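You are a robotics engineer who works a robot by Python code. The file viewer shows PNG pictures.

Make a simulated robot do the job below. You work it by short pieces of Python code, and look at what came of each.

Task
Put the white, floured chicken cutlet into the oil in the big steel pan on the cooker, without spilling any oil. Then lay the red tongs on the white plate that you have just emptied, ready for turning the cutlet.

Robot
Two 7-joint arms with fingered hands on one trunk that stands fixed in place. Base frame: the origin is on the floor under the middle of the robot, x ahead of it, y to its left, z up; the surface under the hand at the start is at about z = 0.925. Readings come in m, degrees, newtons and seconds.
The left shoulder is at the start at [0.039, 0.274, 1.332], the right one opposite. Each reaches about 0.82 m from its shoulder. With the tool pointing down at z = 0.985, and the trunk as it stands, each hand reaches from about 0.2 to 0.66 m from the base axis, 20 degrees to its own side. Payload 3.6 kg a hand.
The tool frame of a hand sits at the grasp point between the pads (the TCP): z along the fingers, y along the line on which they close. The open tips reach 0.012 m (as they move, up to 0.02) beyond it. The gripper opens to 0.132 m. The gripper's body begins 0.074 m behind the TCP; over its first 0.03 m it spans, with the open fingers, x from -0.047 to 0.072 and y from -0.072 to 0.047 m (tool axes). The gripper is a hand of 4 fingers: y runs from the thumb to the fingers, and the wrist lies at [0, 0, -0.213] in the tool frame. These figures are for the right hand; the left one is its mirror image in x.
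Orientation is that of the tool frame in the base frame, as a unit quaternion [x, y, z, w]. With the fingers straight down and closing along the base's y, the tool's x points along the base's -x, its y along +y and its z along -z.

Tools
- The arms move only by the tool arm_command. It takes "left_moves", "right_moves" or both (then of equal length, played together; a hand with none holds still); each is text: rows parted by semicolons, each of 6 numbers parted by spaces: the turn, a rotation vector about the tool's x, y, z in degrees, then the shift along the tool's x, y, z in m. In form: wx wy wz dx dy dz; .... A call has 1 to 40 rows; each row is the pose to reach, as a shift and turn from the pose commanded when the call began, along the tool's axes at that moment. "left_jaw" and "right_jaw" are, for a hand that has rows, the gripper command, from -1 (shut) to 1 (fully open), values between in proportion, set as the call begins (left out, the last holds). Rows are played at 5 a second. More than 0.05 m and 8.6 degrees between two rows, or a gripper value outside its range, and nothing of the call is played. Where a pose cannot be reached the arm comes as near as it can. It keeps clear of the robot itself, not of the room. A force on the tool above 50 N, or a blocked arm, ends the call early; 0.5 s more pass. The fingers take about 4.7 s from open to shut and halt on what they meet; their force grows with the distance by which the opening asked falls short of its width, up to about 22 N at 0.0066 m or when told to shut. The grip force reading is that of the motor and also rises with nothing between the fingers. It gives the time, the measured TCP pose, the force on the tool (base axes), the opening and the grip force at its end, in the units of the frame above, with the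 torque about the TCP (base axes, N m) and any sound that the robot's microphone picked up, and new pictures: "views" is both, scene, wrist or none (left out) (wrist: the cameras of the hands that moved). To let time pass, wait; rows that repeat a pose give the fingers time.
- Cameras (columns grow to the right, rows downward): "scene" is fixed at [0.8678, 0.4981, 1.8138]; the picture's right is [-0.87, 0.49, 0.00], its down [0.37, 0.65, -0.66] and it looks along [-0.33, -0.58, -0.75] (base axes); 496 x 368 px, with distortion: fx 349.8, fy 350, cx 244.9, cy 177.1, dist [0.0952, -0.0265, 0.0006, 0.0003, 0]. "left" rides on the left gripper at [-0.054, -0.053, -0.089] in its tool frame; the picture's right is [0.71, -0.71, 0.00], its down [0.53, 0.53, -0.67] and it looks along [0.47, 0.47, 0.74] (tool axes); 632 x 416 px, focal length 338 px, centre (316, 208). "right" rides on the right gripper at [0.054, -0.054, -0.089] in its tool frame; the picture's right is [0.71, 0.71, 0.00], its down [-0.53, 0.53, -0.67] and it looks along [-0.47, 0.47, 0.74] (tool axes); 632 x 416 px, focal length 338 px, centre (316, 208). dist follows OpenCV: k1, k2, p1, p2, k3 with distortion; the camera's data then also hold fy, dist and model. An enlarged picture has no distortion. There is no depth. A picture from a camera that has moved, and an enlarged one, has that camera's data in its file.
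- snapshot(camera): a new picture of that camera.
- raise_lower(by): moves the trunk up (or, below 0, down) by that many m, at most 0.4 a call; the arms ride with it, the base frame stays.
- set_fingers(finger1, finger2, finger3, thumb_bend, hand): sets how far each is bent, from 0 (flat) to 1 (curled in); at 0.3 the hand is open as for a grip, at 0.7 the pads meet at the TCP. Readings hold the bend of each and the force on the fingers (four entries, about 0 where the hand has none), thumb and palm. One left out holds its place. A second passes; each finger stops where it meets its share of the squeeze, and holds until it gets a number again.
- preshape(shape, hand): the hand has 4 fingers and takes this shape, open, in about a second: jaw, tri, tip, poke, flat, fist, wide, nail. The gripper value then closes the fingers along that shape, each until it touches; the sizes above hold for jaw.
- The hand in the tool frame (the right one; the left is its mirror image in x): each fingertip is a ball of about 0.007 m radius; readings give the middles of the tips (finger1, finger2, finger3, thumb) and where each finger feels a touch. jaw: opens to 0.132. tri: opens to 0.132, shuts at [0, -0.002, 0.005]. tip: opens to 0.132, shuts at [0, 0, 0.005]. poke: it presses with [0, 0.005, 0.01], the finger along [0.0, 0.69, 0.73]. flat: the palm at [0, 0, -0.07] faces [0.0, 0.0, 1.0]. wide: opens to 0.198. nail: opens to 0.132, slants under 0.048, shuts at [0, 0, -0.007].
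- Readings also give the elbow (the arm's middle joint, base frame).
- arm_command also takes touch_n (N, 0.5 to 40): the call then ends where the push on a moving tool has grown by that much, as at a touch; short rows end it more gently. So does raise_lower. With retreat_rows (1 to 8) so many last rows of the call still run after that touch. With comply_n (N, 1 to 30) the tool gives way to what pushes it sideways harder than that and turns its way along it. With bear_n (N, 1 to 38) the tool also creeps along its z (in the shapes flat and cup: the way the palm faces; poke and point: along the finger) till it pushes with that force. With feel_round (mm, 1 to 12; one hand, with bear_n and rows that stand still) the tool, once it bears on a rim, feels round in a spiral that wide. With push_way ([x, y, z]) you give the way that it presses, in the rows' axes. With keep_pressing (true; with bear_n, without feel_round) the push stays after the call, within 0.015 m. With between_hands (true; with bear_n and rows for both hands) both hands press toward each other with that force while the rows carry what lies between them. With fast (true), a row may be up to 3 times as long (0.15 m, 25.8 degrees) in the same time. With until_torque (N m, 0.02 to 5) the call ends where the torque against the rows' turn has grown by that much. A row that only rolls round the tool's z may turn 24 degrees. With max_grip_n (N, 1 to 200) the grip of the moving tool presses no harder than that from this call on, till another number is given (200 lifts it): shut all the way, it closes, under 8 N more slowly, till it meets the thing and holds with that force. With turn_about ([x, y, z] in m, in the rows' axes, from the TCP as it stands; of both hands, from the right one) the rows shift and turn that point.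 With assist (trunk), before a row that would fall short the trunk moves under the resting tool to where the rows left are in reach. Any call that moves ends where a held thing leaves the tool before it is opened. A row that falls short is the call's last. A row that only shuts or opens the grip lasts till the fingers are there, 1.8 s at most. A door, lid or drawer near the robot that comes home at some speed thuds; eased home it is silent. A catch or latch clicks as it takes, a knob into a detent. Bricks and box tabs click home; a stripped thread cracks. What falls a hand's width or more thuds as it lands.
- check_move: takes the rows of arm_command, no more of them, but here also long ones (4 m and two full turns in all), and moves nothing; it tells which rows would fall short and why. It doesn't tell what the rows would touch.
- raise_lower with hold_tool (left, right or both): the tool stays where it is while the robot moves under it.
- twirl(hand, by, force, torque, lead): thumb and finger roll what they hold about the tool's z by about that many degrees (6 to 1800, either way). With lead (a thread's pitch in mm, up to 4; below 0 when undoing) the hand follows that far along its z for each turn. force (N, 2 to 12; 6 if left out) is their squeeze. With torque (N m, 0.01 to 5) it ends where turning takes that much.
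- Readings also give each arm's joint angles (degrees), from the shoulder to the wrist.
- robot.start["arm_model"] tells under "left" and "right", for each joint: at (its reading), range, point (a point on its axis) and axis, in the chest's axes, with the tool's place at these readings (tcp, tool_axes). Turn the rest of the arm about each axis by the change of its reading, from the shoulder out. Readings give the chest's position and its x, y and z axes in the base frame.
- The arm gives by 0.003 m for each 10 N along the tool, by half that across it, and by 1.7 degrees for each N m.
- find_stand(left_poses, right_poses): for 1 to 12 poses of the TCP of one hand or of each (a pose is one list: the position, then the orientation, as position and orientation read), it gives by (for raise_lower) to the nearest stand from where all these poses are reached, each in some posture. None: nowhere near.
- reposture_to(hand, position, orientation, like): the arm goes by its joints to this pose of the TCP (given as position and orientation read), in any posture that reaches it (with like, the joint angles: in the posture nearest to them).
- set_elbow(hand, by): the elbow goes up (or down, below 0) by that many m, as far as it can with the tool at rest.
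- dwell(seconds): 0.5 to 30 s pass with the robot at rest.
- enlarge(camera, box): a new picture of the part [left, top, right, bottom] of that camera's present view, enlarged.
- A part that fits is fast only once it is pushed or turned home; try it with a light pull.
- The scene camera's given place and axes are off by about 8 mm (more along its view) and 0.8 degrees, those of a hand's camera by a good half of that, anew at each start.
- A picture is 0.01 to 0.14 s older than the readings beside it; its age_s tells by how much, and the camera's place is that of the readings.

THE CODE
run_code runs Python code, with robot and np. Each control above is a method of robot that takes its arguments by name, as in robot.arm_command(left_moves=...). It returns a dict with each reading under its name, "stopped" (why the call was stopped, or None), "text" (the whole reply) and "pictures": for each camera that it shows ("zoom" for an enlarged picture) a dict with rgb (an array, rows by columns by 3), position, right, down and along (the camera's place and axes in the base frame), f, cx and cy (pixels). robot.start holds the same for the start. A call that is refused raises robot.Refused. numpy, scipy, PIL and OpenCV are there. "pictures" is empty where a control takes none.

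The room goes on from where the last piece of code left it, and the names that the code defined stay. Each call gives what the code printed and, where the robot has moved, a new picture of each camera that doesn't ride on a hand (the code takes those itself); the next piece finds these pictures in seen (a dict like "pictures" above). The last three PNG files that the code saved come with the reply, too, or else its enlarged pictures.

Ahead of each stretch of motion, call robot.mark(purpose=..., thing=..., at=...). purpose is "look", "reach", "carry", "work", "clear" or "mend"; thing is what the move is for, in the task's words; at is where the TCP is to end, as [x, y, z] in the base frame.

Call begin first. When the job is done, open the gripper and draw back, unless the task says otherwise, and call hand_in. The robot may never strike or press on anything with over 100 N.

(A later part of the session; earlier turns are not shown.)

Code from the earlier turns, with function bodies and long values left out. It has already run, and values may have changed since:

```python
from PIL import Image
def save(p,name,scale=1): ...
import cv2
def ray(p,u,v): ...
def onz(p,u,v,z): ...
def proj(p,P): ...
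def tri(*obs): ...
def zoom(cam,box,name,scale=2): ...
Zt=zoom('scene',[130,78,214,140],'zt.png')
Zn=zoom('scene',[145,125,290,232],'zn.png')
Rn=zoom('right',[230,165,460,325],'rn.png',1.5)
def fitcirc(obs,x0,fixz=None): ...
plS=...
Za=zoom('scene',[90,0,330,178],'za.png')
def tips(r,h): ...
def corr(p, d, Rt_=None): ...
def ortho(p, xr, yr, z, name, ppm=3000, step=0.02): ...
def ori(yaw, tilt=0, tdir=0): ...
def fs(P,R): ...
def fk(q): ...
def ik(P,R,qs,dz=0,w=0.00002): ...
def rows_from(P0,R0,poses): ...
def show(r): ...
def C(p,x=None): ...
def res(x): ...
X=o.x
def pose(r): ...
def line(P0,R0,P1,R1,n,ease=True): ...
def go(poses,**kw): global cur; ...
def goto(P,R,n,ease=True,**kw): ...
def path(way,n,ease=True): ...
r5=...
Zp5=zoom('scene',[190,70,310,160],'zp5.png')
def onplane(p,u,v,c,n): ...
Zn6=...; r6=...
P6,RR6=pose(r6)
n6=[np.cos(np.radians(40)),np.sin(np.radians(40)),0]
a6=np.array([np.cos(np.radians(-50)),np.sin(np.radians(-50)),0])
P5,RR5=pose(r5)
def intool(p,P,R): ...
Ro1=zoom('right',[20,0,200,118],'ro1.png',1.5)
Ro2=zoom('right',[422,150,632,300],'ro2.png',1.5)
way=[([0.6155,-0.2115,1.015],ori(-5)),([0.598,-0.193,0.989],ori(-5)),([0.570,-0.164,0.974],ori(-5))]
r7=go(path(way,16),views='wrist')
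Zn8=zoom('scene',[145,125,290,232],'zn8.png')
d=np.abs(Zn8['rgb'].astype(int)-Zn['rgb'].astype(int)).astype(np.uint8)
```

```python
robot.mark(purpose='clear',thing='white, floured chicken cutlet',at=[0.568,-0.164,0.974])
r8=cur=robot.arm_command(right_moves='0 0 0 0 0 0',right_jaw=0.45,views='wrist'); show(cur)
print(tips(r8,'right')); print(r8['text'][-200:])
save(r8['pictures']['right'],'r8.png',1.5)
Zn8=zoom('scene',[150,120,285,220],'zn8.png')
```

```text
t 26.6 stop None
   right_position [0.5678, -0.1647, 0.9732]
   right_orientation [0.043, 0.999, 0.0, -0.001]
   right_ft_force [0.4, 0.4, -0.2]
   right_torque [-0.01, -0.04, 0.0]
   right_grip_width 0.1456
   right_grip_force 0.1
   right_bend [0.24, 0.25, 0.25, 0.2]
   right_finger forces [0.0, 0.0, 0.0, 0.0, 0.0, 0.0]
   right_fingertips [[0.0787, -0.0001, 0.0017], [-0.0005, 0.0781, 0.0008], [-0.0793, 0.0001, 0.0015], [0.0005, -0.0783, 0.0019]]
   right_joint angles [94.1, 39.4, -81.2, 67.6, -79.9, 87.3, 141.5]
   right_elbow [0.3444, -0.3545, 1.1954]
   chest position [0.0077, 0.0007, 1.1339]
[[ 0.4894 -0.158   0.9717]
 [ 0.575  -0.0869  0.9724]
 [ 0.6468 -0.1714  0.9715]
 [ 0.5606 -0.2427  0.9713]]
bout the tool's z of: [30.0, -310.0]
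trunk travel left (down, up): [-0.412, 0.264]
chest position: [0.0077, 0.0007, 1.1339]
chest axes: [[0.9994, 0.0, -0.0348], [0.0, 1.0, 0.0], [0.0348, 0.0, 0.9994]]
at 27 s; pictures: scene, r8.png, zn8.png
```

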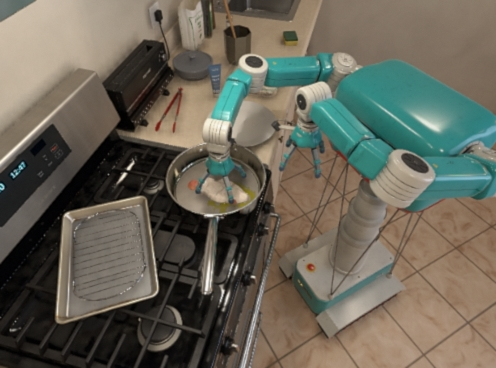

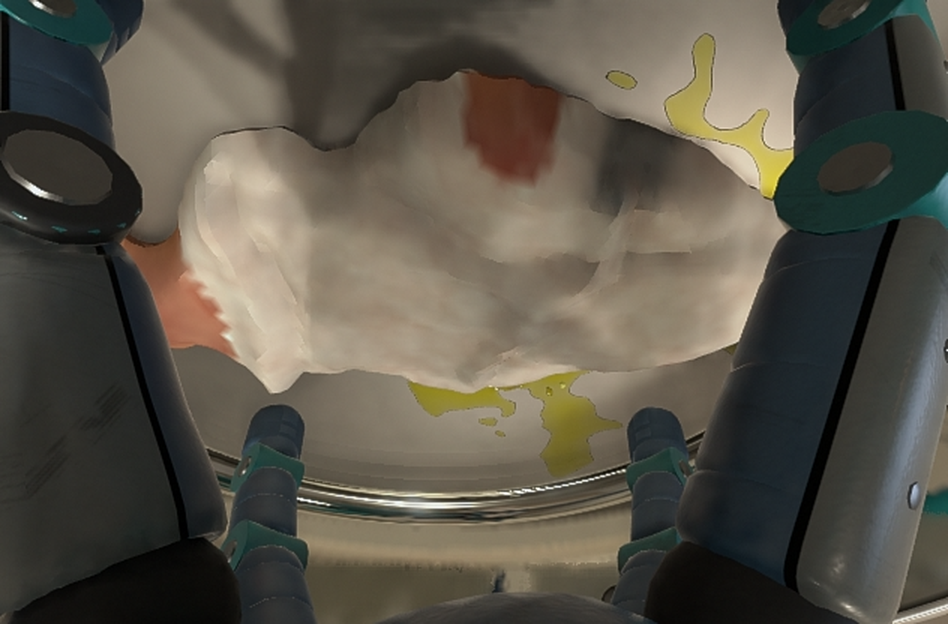

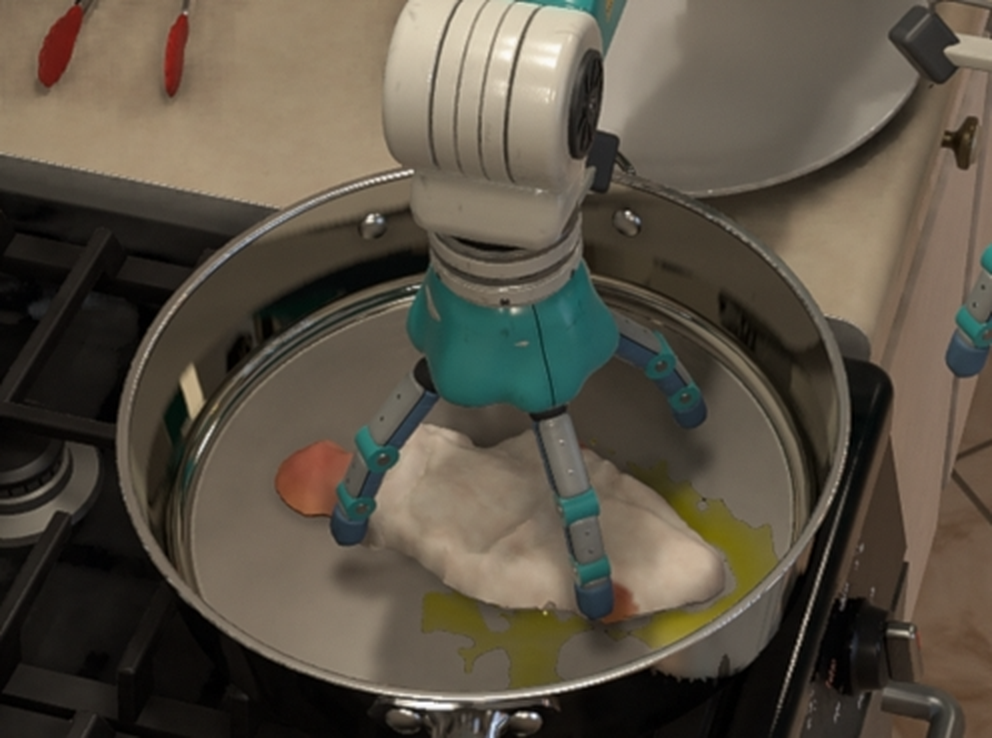

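```python
Ztc=C(Zt)
for nm,u,v,zz in [('hinge top',590,122,0.957),('hinge top',590,122,0.960),('hinge bot',587,195,0.928),('ring',620,133,0.942),('tipA',510,648,0.941),('tipB',309,632,0.941),('A red end top',552,424,0.950),('B red end top',409,412,0.950),('B red end bot',414,450,0.932),('A start top',603,170,0.950),('B start top',558,167,0.950),('foot1',220,541,0.925),('foot1',193,579,0.925),('foot2',473,184,0.925),('foot2',451,218,0.925)]:
    print(nm,onz(Ztc,u/2,v/2,zz))
# toaster front plane
f1=onz(Ztc,110/2,566/2,0.925);f2=onz(Ztc,376/2,205/2,0.925);print(f1,f2)
nT=np.array([1,-1,0])/2**.5
for off in (-0.01,0.01):
  for u,v in ((145,462),(118,378),(302,178),(320,280),(180,510),(338,300)):
    print(off,(u,v),onplane(C(Za),u/2,v/2,f1+nT*off,nT))
tb=onz(C(Za),519/2,388/2,0.925);print('tube',tb,onplane(C(Za),513/2,264/2,tb,[0.4,0.9,0]))
ortho(Ztc,(0.42,0.72),(-0.80,-0.47),0.941,'o1.png')
Zk=zoom('scene',[90,25,230,145],'zk.png')
```

```text
hinge top [ 0.4691 -0.7409  0.957 ]
hinge top [ 0.4705 -0.7366  0.96  ]
hinge bot [ 0.4745 -0.7408  0.928 ]
ring [ 0.4554 -0.7509  0.942 ]
tipA [ 0.5966 -0.5071  0.941 ]
tipB [ 0.6493 -0.546   0.941 ]
A red end top [ 0.5446 -0.5954  0.95  ]
B red end top [ 0.5835 -0.6248  0.95  ]
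B red end bot [ 0.5837 -0.6281  0.932 ]
A start top [ 0.4734 -0.7213  0.95  ]
B start top [ 0.4865 -0.7308  0.95  ]
foot1 [ 0.6549 -0.6235  0.925 ]
foot1 [ 0.6692 -0.6092  0.925 ]
foot2 [ 0.5066 -0.7719  0.925 ]
foot2 [ 0.5213 -0.7561  0.925 ]
[ 0.6907 -0.6291  0.925 ] [ 0.5419 -0.777   0.925 ]
-0.01 (145, 462) [ 0.7308 -0.5748  1.0398]
-0.01 (118, 378) [ 0.7317 -0.5739  1.1251]
-0.01 (302, 178) [ 0.4787 -0.827   1.1164]
-0.01 (320, 280) [ 0.4789 -0.8268  1.0063]
-0.01 (180, 510) [ 0.7115 -0.5941  0.9657]
-0.01 (338, 300) [ 0.457  -0.8486  0.9648]
0.01 (145, 462) [ 0.7268 -0.6071  1.0166]
0.01 (118, 378) [ 0.7277 -0.6062  1.1044]
0.01 (302, 178) [ 0.4671 -0.8668  1.0955]
0.01 (320, 280) [ 0.4673 -0.8666  0.9821]
0.01 (180, 510) [ 0.7069 -0.627   0.9402]
0.01 (338, 300) [ 0.4448 -0.8891  0.9393]
tube [ 0.3379 -0.664   0.925 ] [ 0.3357 -0.663   1.0666]
at 28 s; pictures: o1.png, zk.png
```

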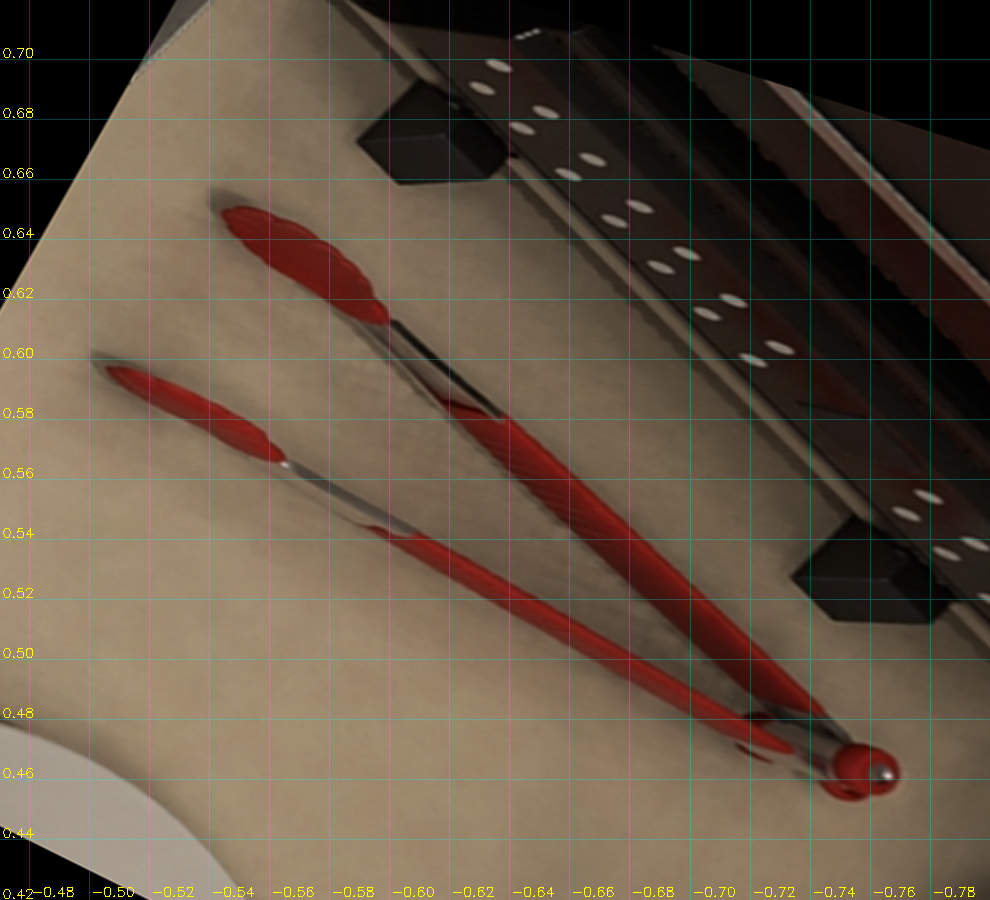

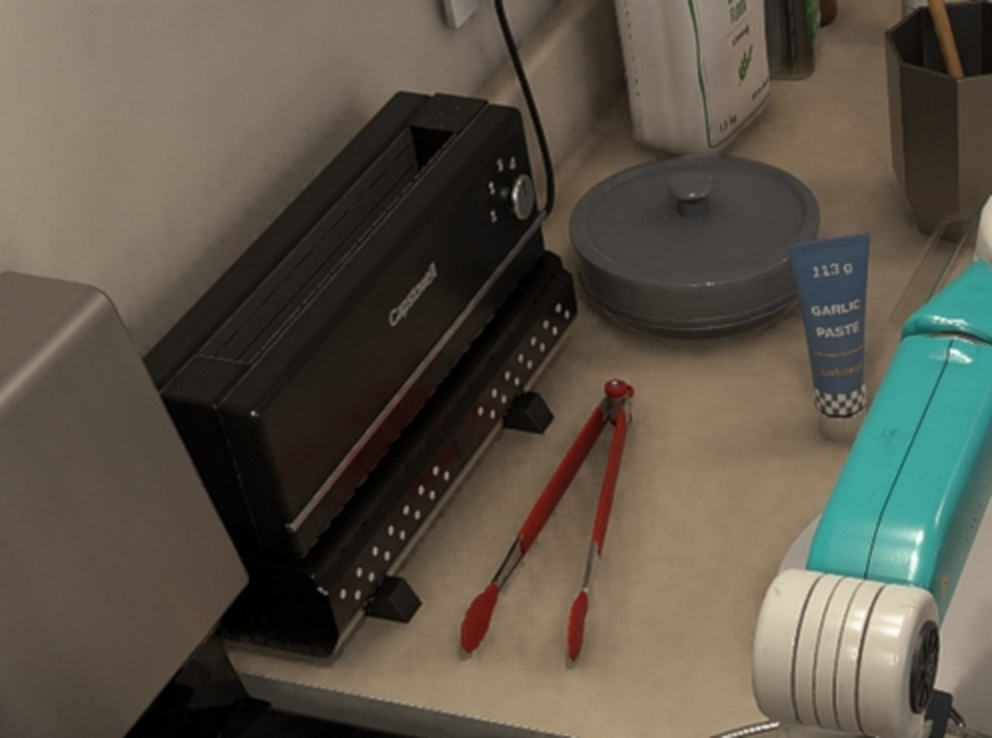

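```python
print('helper handle',tri((C(Zn),515/2,83/2),(C(Rn),400/1.5,70/1.5)))
Rg=ori(9.4,9,-35.6)
Gt=np.array([0.471,-0.739,0.941])+0.116*np.array([np.cos(np.radians(54.4)),np.sin(np.radians(54.4)),0])
Pg=Gt-Rg.apply([0,0,0.011]);print(Gt,Pg)
Ph=Pg+[-0.004,0.003,0.055]
way=[([0.568,-0.168,1.03],ori(-5)),([0.562,-0.225,1.085],ori(-3,2,-35.6)),([0.55,-0.40,1.10],ori(3,5,-35.6)),([0.537,-0.59,1.065],ori(8,8.5,-35.6)),(Ph,Rg)]
ps=path(way,22)
ck=robot.check_move(right_moves=rows_from(*pose(cur),ps+[(Pg,Rg)]))['text'];print(ck)
if ck.startswith('every row'):
    robot.mark(purpose='reach',thing='red tongs',at=[float(a) for a in Pg])
    r9=go(ps,views='wrist')
    R9=r9['pictures']['right'];save(R9,'r9.png',1.5)
    Z9=zoom('scene',[115,55,235,145],'z9.png')
    Zn9=zoom('scene',[145,125,290,232],'zn9.png')
```

```text
helper handle (array([ 0.4832, -0.3212,  1.0135]), [0.005137745807308542, 0.005137745807308598])
[ 0.5385 -0.6447  0.941 ] [ 0.5371 -0.6437  0.9519]
every row is in reach
right fingertips at the last pose, as now bent (base frame): [[0.461, -0.657, 0.942], [0.525, -0.566, 0.943], [0.614, -0.631, 0.96], [0.549, -0.721, 0.959]]
t 32.7 stop None
   right_position [0.5335, -0.6404, 1.0079]
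   right_orientation [-0.08, 0.994, -0.05, 0.059]
   right_ft_force [0.4, -0.5, -0.2]
   right_torque [-0.03, 0.0, 0.0]
   right_grip_width 0.1461
   right_grip_force 0.2
   right_bend [0.25, 0.25, 0.25, 0.2]
   right_finger forces [0.0, 0.0, 0.1, 0.0, 0.1, 0.1]
   right_fingertips [[0.0775, 0.0005, 0.0025], [-0.0005, 0.0781, 0.0008], [-0.0793, 0.0001, 0.0015], [0.0005, -0.0783, 0.0019]]
   right_joint angles [82.2, 76.6, -79.1, 45.4, -81.9, 84.3, 67.3]
   right_elbow [0.2334, -0.5267, 1.2019]
   chest position [0.008, -0.0003, 1.1349]
at 33 s; pictures: scene, r9.png, z9.png, zn9.png
```

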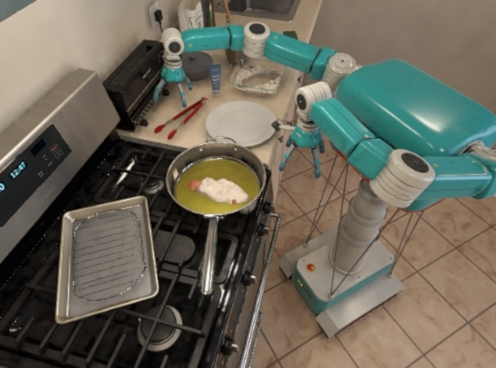

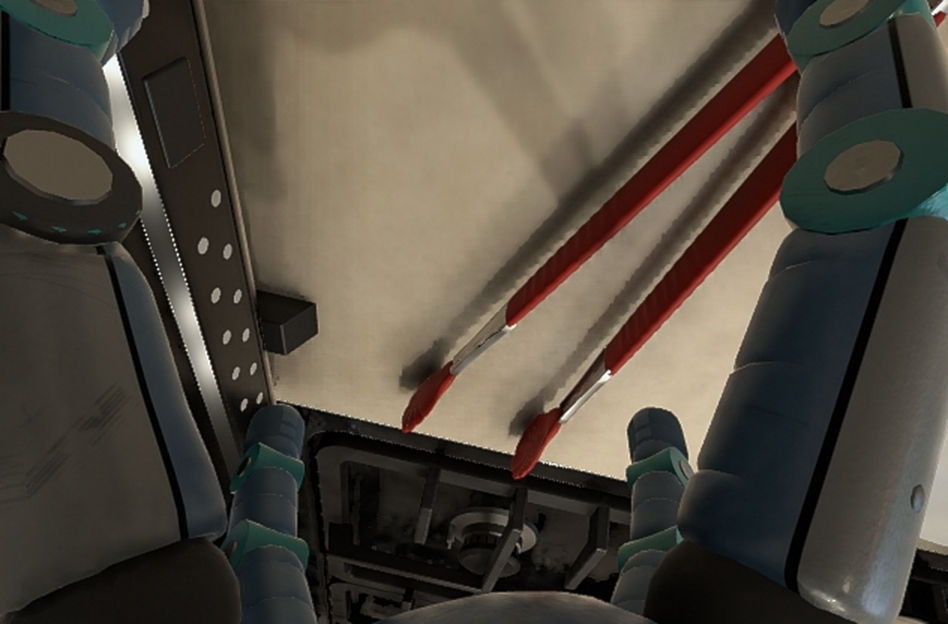

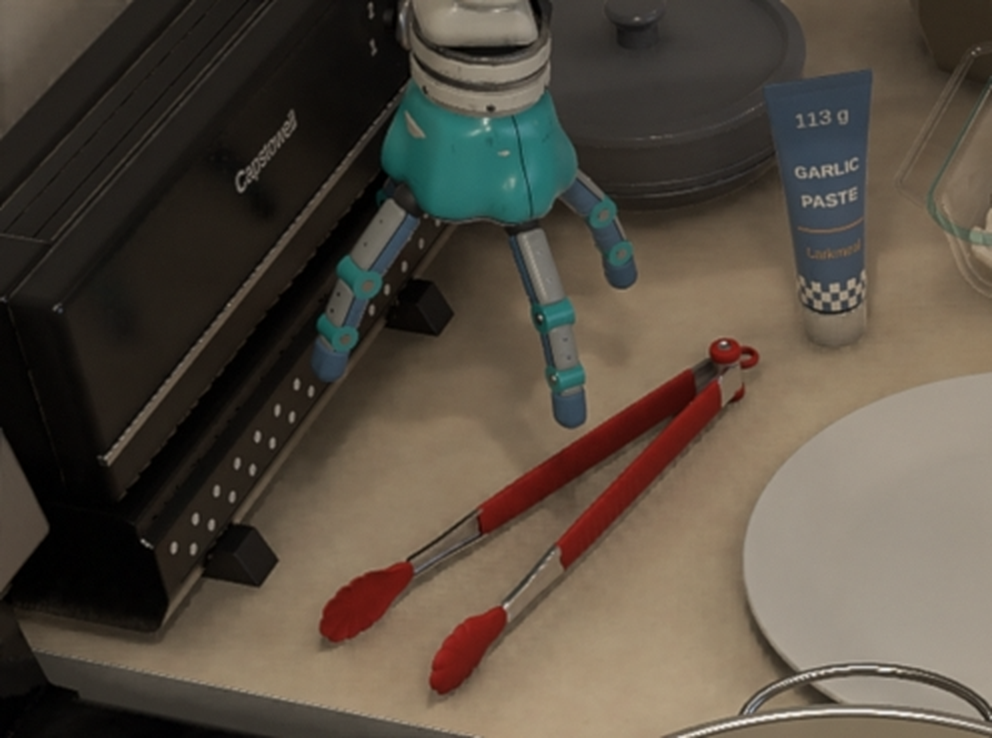

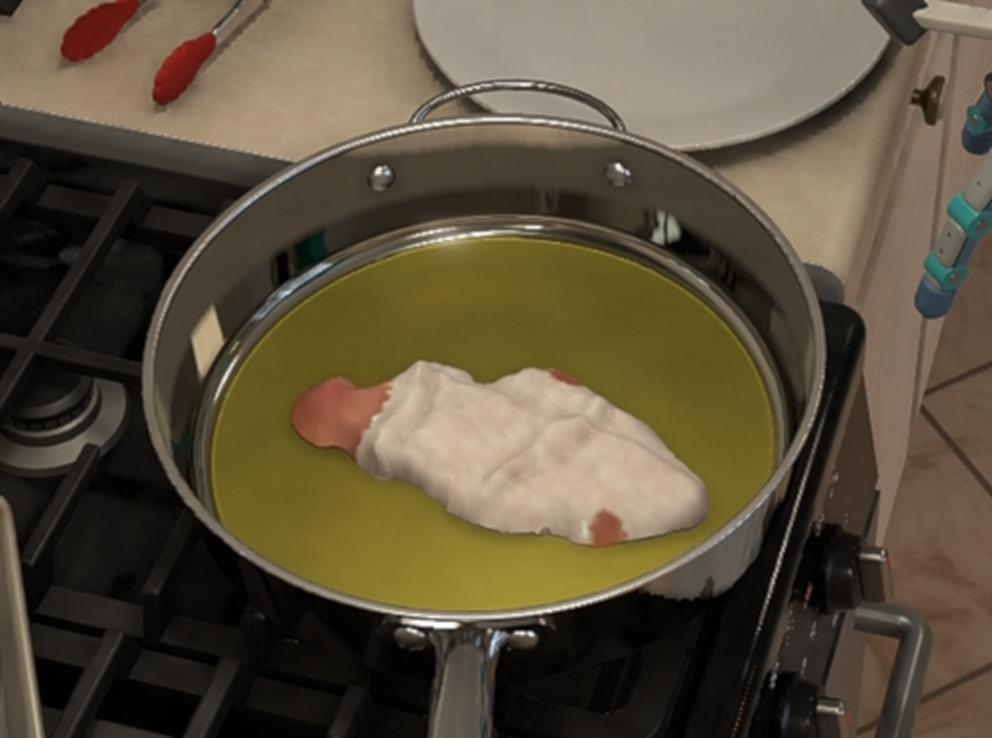

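```python
print(r9['text'])
RR9=pose(r9)[1]
Zt2=zoom('scene',[140,82,224,144],'zt2.png')
R9b=robot.snapshot(camera='right')['pictures']['right'];R9b['Rt']=RR9
print(np.abs(R9b['rgb'].astype(int)-R9['rgb'].astype(int)).mean())
ortho(C(Zt2),(0.36,0.70),(-0.72,-0.44),0.941,'o1.png')
ortho(C(R9b),(0.36,0.70),(-0.72,-0.44),0.941,'o2.png');
```

```text
t: 32.7
left_position: [0.3512, -0.0491, 1.0783]
left_orientation: [0.0, 1.0, -0.001, 0.0]
left_ft_force: [0.2, 0.2, -0.4]
left_torque: [0.0, 0.02, -0.03]
left_grip_width: 0.1321
left_grip_force: 0.0
left_shape: jaw
left_bend: [0.3, 0.3, 0.3, 0.3]
left_finger forces: [0.0, 0.0, 0.0, 0.0, 0.0, 0.1]
left_fingertips: [[-0.073, -0.0001, 0.0046], [0.0001, 0.0731, 0.0047], [0.0734, 0.0002, 0.0054], [-0.0001, -0.0735, 0.0049]]
left_joint angles: [110.9, 22.2, -69.8, 90.8, -70.4, 93.2, 3.4]
left_elbow: [0.3386, 0.2388, 1.2677]
right_position: [0.5335, -0.6404, 1.0079]
right_orientation: [-0.08, 0.994, -0.05, 0.059]
right_ft_force: [0.4, -0.5, -0.2]
right_torque: [-0.03, 0.0, 0.0]
right_grip_width: 0.1461
right_grip_force: 0.2
right_shape: wide
right_bend: [0.25, 0.25, 0.25, 0.2]
right_finger forces: [0.0, 0.0, 0.1, 0.0, 0.1, 0.1]
right_fingertips: [[0.0775, 0.0005, 0.0025], [-0.0005, 0.0781, 0.0008], [-0.0793, 0.0001, 0.0015], [0.0005, -0.0783, 0.0019]]
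right_joint angles: [82.2, 76.6, -79.1, 45.4, -81.9, 84.3, 67.3]
right_elbow: [0.2334, -0.5267, 1.2019]
right joints allow a turn about the tool's z of: [100.0, -240.0]
trunk travel left (down, up): [-0.412, 0.264]
chest position: [0.008, -0.0003, 1.1349]
chest axes: [[0.9994, 0.0, -0.0342], [0.0, 1.0, 0.0], [0.0342, 0.0, 0.9994]]
2.175005324975657
at 33 s; pictures: zt2.png, o1.png, o2.png
```

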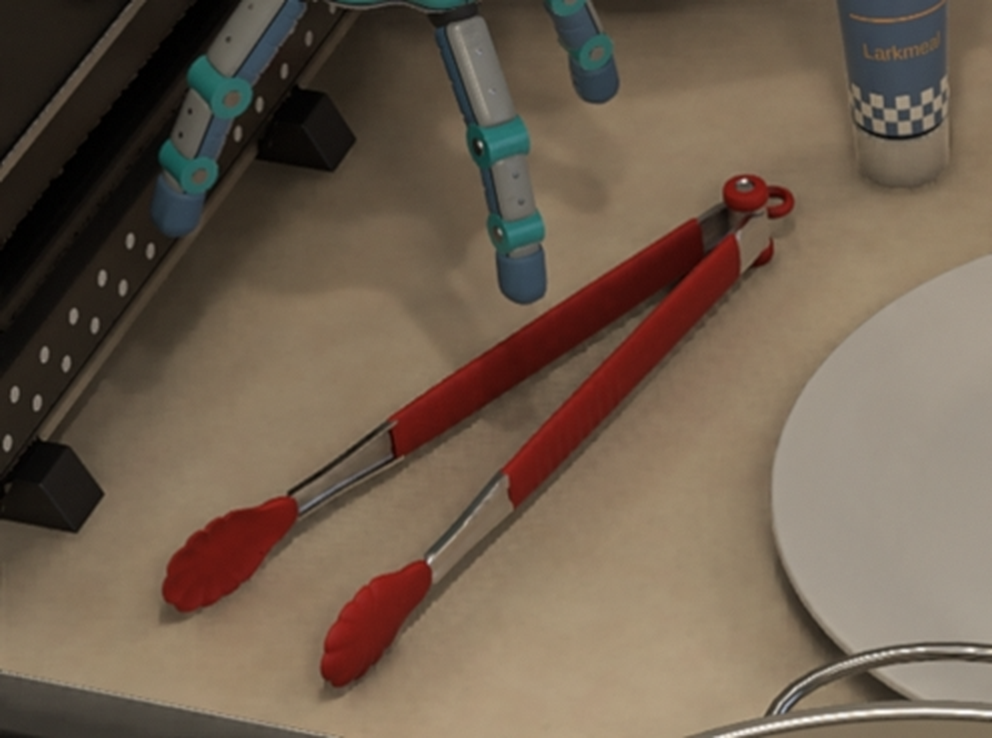

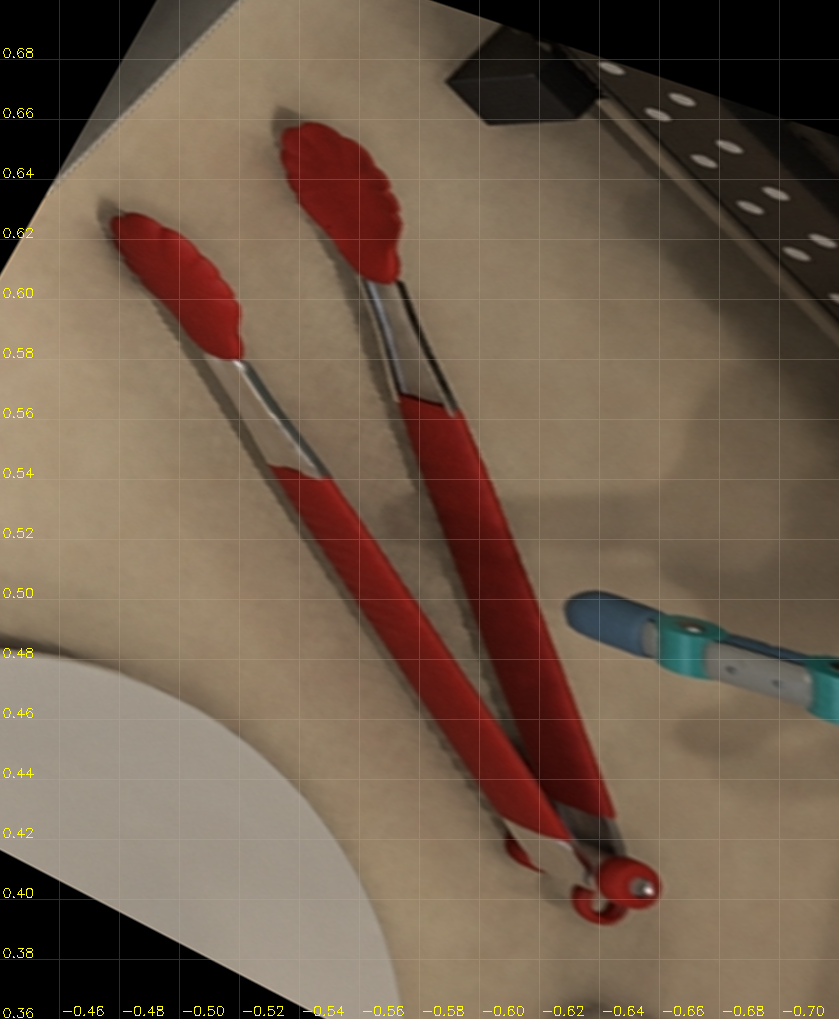

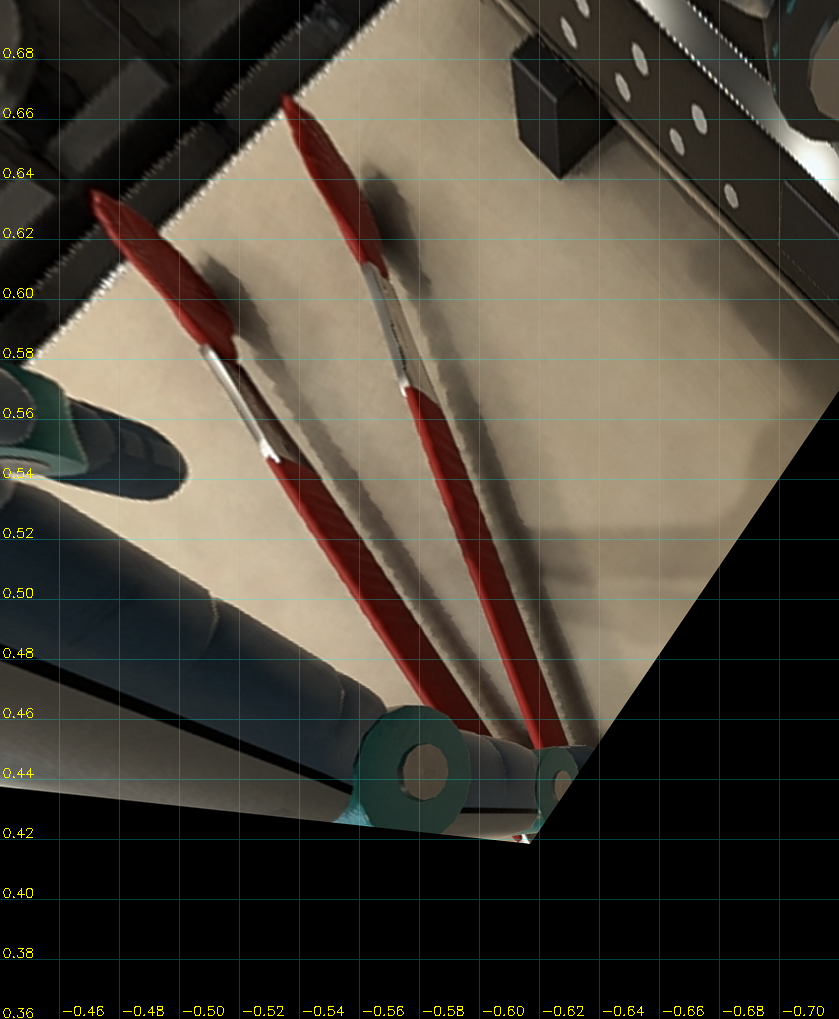

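```python
At=tri((C(Zt2),503/2,474/2),(C(R9b),609/1.5,374/1.5));Bt=tri((C(Zt2),391/2,421/2),(C(R9b),511/1.5,326/1.5));print(At,Bt)
At2=tri((C(Zt2),427/2,560/2),(C(R9b),560/1.5,420/1.5));Bt2=tri((C(Zt2),290/2,494/2),(C(R9b),453/1.5,374/1.5));print(At2,Bt2)
tA=tri((C(Zt2),329/2,678/2),(C(R9b),517/1.5,476/1.5));tB=tri((C(Zt2),169/2,601/2),(C(R9b),406/1.5,429/1.5));print(tA,tB)
H=onz(C(Zt2),745/2,184/2,0.958);print(H,onz(C(Zt2),793/2,198/2,0.941))
M=(tA[0]+tB[0])/2;M2=(At[0]+Bt[0])/2
for m in (M,M2): print(np.degrees(np.arctan2(*(m-H)[[1,0]])),np.linalg.norm((m-H)[:2]))
```

```text
(array([ 0.544 , -0.5387,  0.9487]), [0.00017065061480814526, 0.00017065061480820928]) (array([ 0.5655, -0.5815,  0.9493]), [0.000271898458417064, 0.00027189845841689734])
(array([ 0.5808, -0.5151,  0.9452]), [0.00011861866159844073, 0.0001186186615984054]) (array([ 0.6074, -0.5662,  0.9464]), [2.291367403797811e-05, 2.2913674038092362e-05])
(array([ 0.6288, -0.4786,  0.9445]), [8.233085081216828e-05, 8.23308508121739e-05]) (array([ 0.6598, -0.5395,  0.9439]), [0.0009689191877622338, 0.0009689191877621812])
[ 0.4127 -0.6321  0.958 ] [ 0.3925 -0.6386  0.941 ]
27.972763678320415 0.26226753968232464
26.86379837035455 0.15929397522581146
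at 33 s; pictures: none, as the robot has not moved
```

```python
hd=27.8;ax=np.array([np.cos(np.radians(hd)),np.sin(np.radians(hd)),0])
Gt=M2-ax*(0.1593-0.116);Pg=np.array([Gt[0],Gt[1],0.950]);Rg=ori(hd-45);print(Pg)
way=[(Pg+[0.008,-0.028,0.054],ori(-6,4,-35.6)),(Pg+[0.0005,-0.002,0.034],Rg),(Pg,Rg)]
ps=path(way,12)
ck=robot.check_move(right_moves=rows_from(*pose(cur),ps+[(Pg+[0,0,0.08],Rg),([0.342,-0.434,1.0],ori(-27)),([0.342,-0.434,0.96],ori(-27))]))['text'];print(ck)
if ck.startswith('every row'):
    robot.mark(purpose='reach',thing='red tongs',at=[float(a) for a in Pg])
    r10=go(ps,right_jaw=0.18,views='wrist')
    R10=r10['pictures']['right'];save(R10,'r10.png',1.5)
    Z10=zoom('scene',[135,72,235,146],'z10.png');print(tips(r10,'right'))
```

```text
[ 0.5165 -0.5803  0.95  ]
every row is in reach
right fingertips at the last pose, as now bent (base frame): [[0.272, -0.399, 0.956], [0.377, -0.364, 0.957], [0.412, -0.471, 0.957], [0.306, -0.504, 0.957]]
t 35.4 stop None
   right_position [0.5149, -0.5815, 0.949]
   right_orientation [0.147, 0.989, -0.002, 0.003]
   right_ft_force [-0.2, 0.5, 0.5]
   right_torque [-0.04, -0.01, 0.03]
   right_grip_width 0.1159
   right_grip_force 0.1
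   right_bend [0.35, 0.35, 0.35, 0.35]
   right_finger forces [0.0, 0.0, 0.0, 0.0, 0.0, 0.0]
   right_fingertips [[0.0647, -0.0001, 0.0054], [0.0002, 0.0644, 0.0065], [-0.0651, 0.0004, 0.0062], [0.0002, -0.0653, 0.006]]
   right_joint angles [77.0, 76.5, -79.9, 56.8, -77.9, 84.3, 102.8]
   right_elbow [0.2291, -0.5327, 1.1856]
   chest position [0.0079, -0.0003, 1.1349]
[[ 0.453  -0.5628  0.9432]
 [ 0.5335 -0.5199  0.9423]
 [ 0.5773 -0.6001  0.9432]
 [ 0.4957 -0.6439  0.9432]]
at 35 s; pictures: scene, r10.png, z10.png
```

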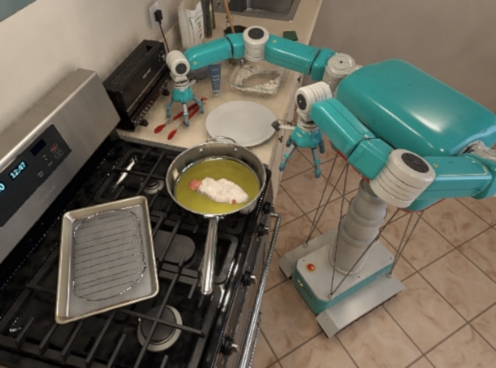

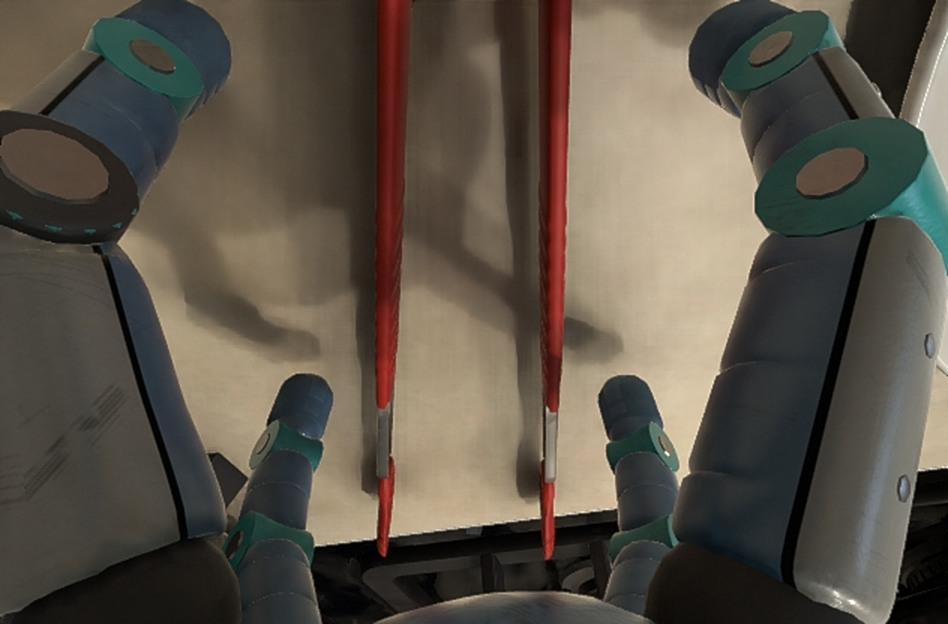

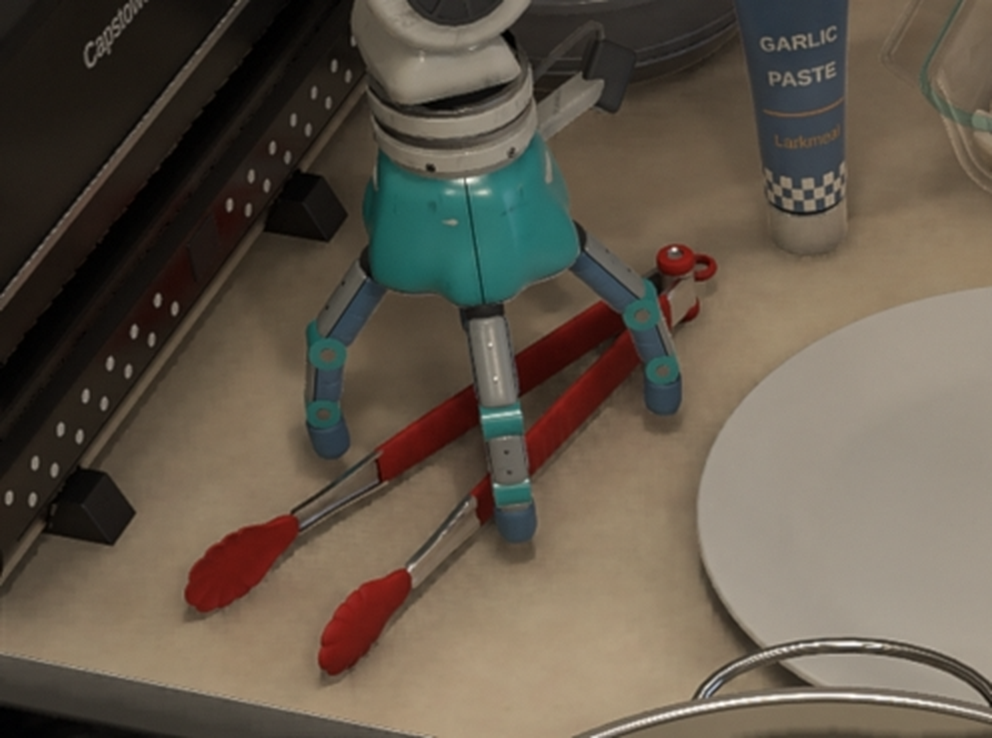

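```python
r11=cur=robot.arm_command(right_moves='; '.join(['0 0 0 0 0 0']*12),right_jaw=-1,max_grip_n=12,views='wrist'); show(cur)
print(tips(r11,'right')); print(r11['text'][-200:])
save(r11['pictures']['right'],'r11.png',1.5)
Z11=zoom('scene',[135,72,235,146],'z11.png')
```

```text
t 41.5 stop None
   right_position [0.5149, -0.5818, 0.9489]
   right_orientation [0.147, 0.989, -0.002, 0.003]
   right_ft_force [0.0, -1.0, -0.7]
   right_torque [-0.04, 0.05, -0.01]
   right_grip_width 0.0266
   right_grip_force 11.9
   right_bend [0.65, 0.66, 0.68, 0.64]
   right_finger forces [8.1, 4.1, 3.8, 0.1, 8.4, 0.0]
   right_fingertips [[0.016, -0.0003, 0.0041], [-0.0005, 0.0157, -0.0004], [-0.0141, 0.0, -0.0003], [-0.0005, -0.0124, 0.0024]]
   right_joint angles [77.0, 76.5, -79.9, 56.8, -77.9, 84.3, 102.8]
   right_elbow [0.2303, -0.5281, 1.1828]
   chest position [0.0079, -0.0005, 1.1349]
   right_touch [[0.014, -0.0029, 0.0044], [-0.0033, 0.0131, 0.0012], [-0.0111, 0.0027, 0.0013], [0.0024, -0.0111, 0.0026]]
[[ 0.4995 -0.5775  0.9447]
 [ 0.5199 -0.5669  0.9493]
 [ 0.5284 -0.5859  0.9493]
 [ 0.5118 -0.5938  0.9465]]
 tool's z of: [70.0, -270.0]
trunk travel left (down, up): [-0.412, 0.264]
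chest position: [0.0079, -0.0005, 1.1349]
chest axes: [[0.9994, 0.0, -0.0342], [0.0, 1.0, 0.0002], [0.0342, -0.0002, 0.9994]]
at 42 s; pictures: scene, r11.png, z11.png
```

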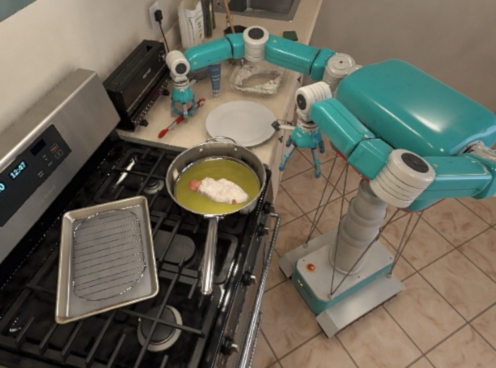

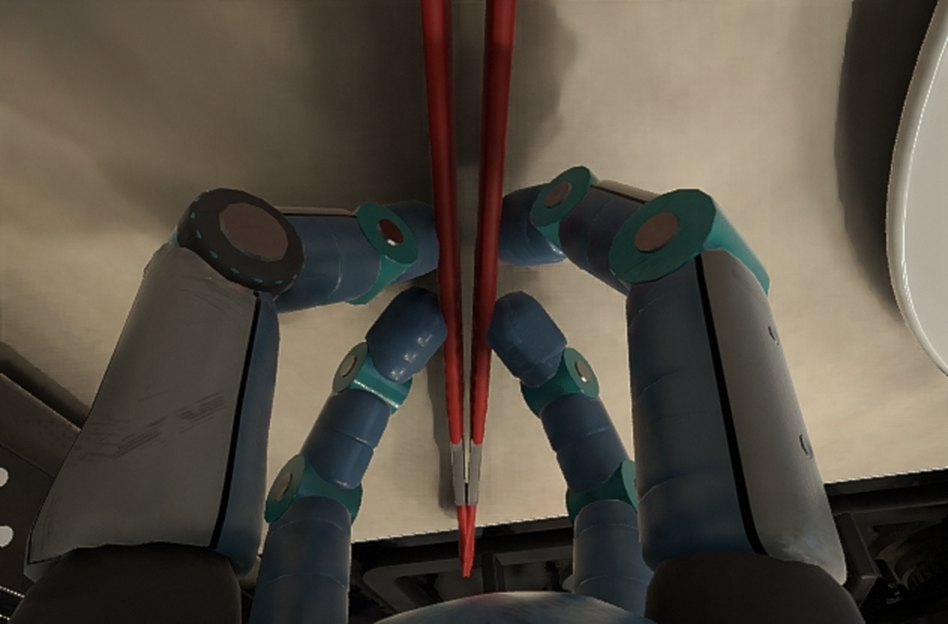

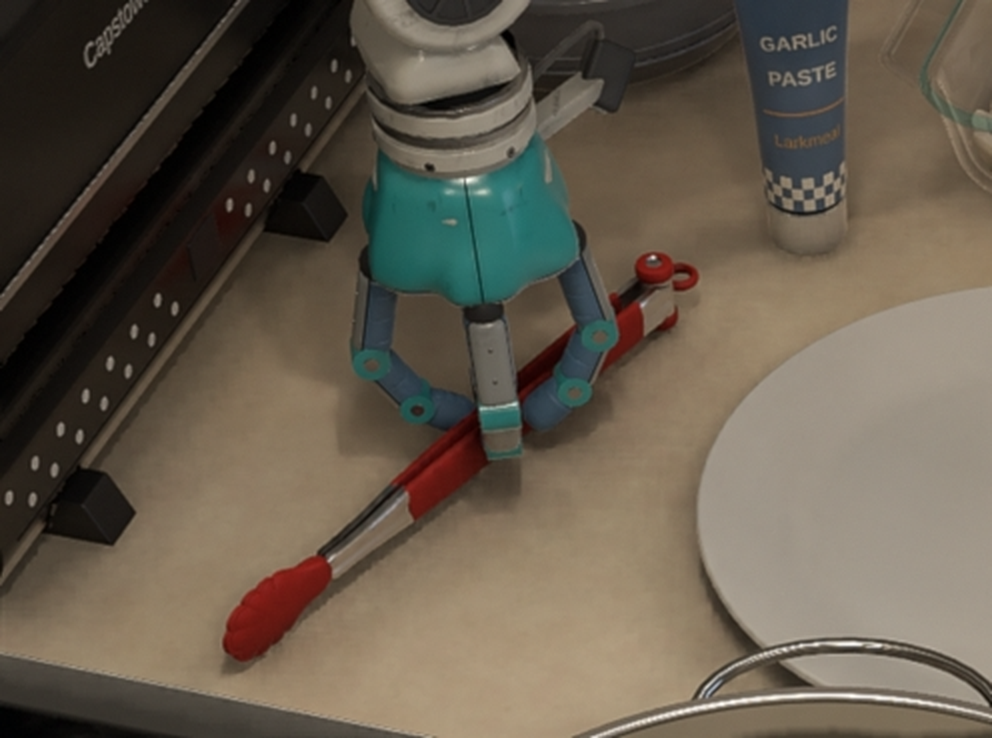

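```python
R11=r11['pictures']['right'];P11,RR11=pose(r11)
A=tri((C(Z11),403/2,488/2),(C(R11),477/1.5,444/1.5));B=tri((C(Z11),394/2,483/2),(C(R11),457/1.5,444/1.5));T=tri((C(Z11),230/2,651/2),(C(R11),467/1.5,576/1.5))
print(A,B,T)
for z in (0.957,0.96,0.963): h=onz(C(Z11),654/2,261/2,z);print(h,np.linalg.norm((h-(A[0]+B[0])/2)[:2]),(P11-h)@ax)
print('s of TCP',0.1593-((A[0]+B[0])/2-P11)@ax)
# plate still in place?
Zp11=zoom('scene',[200,92,284,154],'zp11.png')
im=np.array(Image.open('zp11.png'))
for u,v in plS[2]: cv2.circle(im,(u,v),3,(255,0,0),-1)
Image.fromarray(im).save('zp11.png')
```

```text
(array([ 0.5651, -0.5501,  0.9518]), [0.002313580854972587, 0.002313580854972573]) (array([ 0.5673, -0.5553,  0.9518]), [0.001751939179700318, 0.0017519391797004736]) (array([ 0.6573, -0.5027,  0.9478]), [0.0014138565723488775, 0.0014138565723487244])
[ 0.4221 -0.6322  0.957 ] 0.16459451235627584 0.10560854660365077
[ 0.4236 -0.6283  0.96  ] 0.16134291214759375 0.10238662544893806
[ 0.4252 -0.6243  0.963 ] 0.15813924880600308 0.09916470429422547
s of TCP 0.10034411206734194
at 42 s; pictures: zp11.png
```

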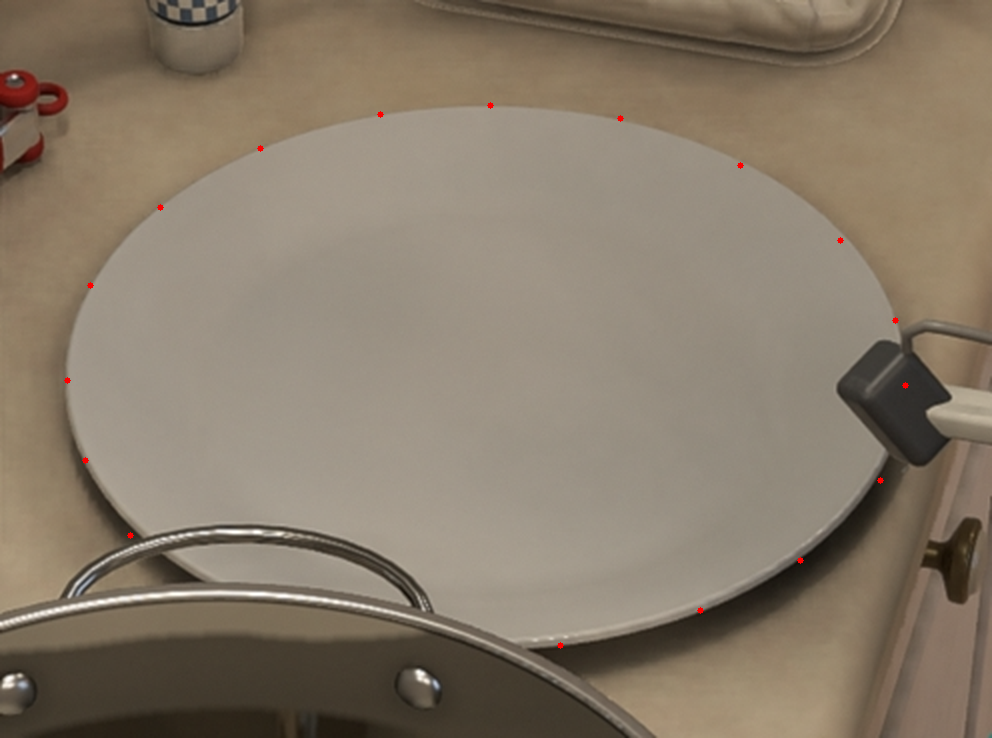

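```python
Pp=np.array([0.332,-0.4375,0.961]);Rp_=ori(-25)
way=[(P11+[-0.002,0.003,0.035],RR11),([0.475,-0.53,1.015],ori(-19.5)),([0.385,-0.462,1.015],ori(-23.5)),(Pp+[0,0,0.022],Rp_)]
ps=path(way,16)
ck=robot.check_move(right_moves=rows_from(*pose(cur),ps+[(Pp,Rp_)]))['text'];print(ck)
if ck.startswith('every row'):
    robot.mark(purpose='carry',thing='red tongs',at=[float(a) for a in Pp])
    r12=go(ps,views='wrist')
    R12=r12['pictures']['right'];save(R12,'r12.png',1.5)
    Z12=zoom('scene',[190,80,300,162],'z12.png')
```

```text
every row is in reach
right fingertips at the last pose, as now bent (base frame): [[0.319, -0.429, 0.958], [0.34, -0.421, 0.962], [0.346, -0.442, 0.962], [0.328, -0.448, 0.959]]
t 45.2 stop None
   right_position [0.3333, -0.4338, 0.9852]
   right_orientation [0.217, 0.976, 0.002, -0.001]
   right_ft_force [0.3, 0.0, -1.6]
   right_torque [-0.03, 0.03, -0.01]
   right_grip_width 0.0277
   right_grip_force 12.0
   right_bend [0.65, 0.67, 0.68, 0.64]
   right_finger forces [7.6, 5.1, 5.0, 0.1, 8.0, 0.1]
   right_fingertips [[0.016, -0.0003, 0.0041], [-0.0005, 0.0157, -0.0004], [-0.0143, 0.0, -0.0012], [-0.0002, -0.013, 0.0036]]
   right_joint angles [81.1, 106.7, -79.1, 125.2, -76.0, 80.0, 150.1]
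   right_elbow [0.0819, -0.5763, 1.2426]
   chest position [0.0075, 0.0004, 1.1334]
   right_touch [[0.0136, -0.0027, 0.0043], [-0.0028, 0.0124, 0.0005], [-0.0114, 0.004, 0.0014], [0.0025, -0.0108, 0.0032]]
at 45 s; pictures: scene, r12.png, z12.png
```

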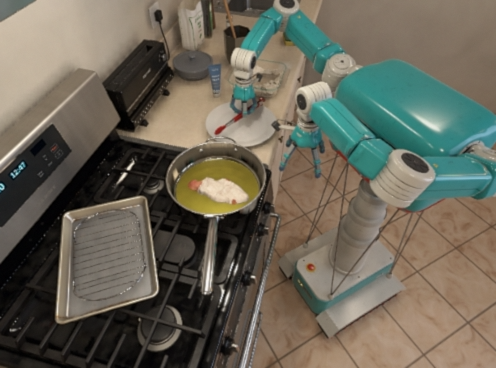

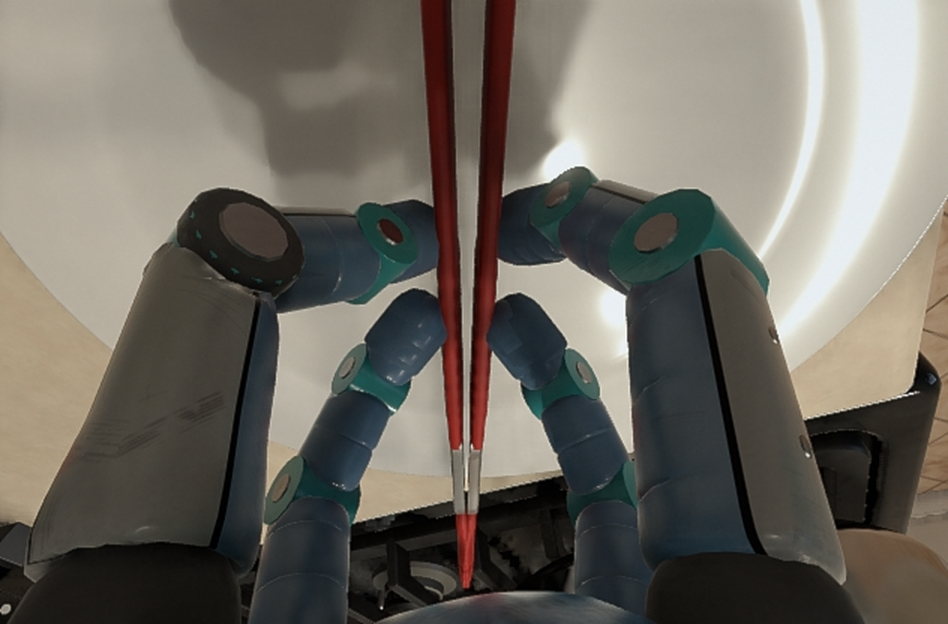

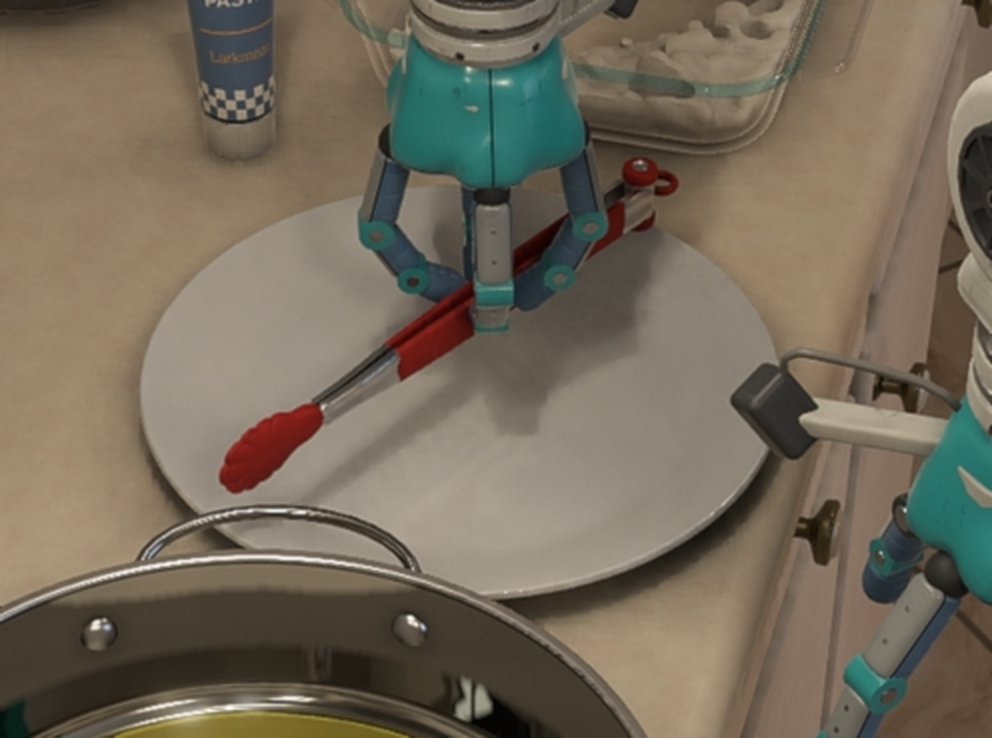

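```python
ps=[([0.3322,-0.436,0.979],Rp_),([0.3318,-0.437,0.974],Rp_)]+[([0.3318,-0.437,z],Rp_) for z in np.arange(0.971,0.952,-0.002)]
r13=go(ps,touch_n=1.8,views='wrist')
save(r13['pictures']['right'],'r13.png',1.5)
Z13=zoom('scene',[190,80,300,162],'z13.png')
```

```text
t 47.3 stop stopped in row 8 (right hand): the force on the tool changed by as much as was asked; the commanded pose now lies on the row's line, as far along as the tool got
   right_position [0.3316, -0.4381, 0.9637]
   right_orientation [0.217, 0.976, 0.002, -0.001]
   right_ft_force [-0.6, 0.8, -0.6]
   right_torque [-0.06, 0.05, -0.02]
   right_grip_width 0.0277
   right_grip_force 12.2
   right_bend [0.65, 0.67, 0.68, 0.64]
   right_finger forces [8.3, 5.1, 4.9, 0.0, 8.6, 0.0]
   right_fingertips [[0.016, -0.0003, 0.0041], [-0.0005, 0.0157, -0.0004], [-0.0143, 0.0, -0.0012], [-0.0001, -0.013, 0.0034]]
   right_joint angles [78.4, 106.4, -80.4, 125.3, -78.2, 76.8, 149.7]
   right_elbow [0.0829, -0.5762, 1.237]
   chest position [0.0075, 0.0005, 1.1334]
   right_touch [[0.0134, -0.0029, 0.0046], [-0.0026, 0.0132, 0.0014], [-0.0116, 0.0043, 0.0019], [0.0033, -0.0116, 0.0033]]
at 47 s; pictures: scene, r13.png, z13.png
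```

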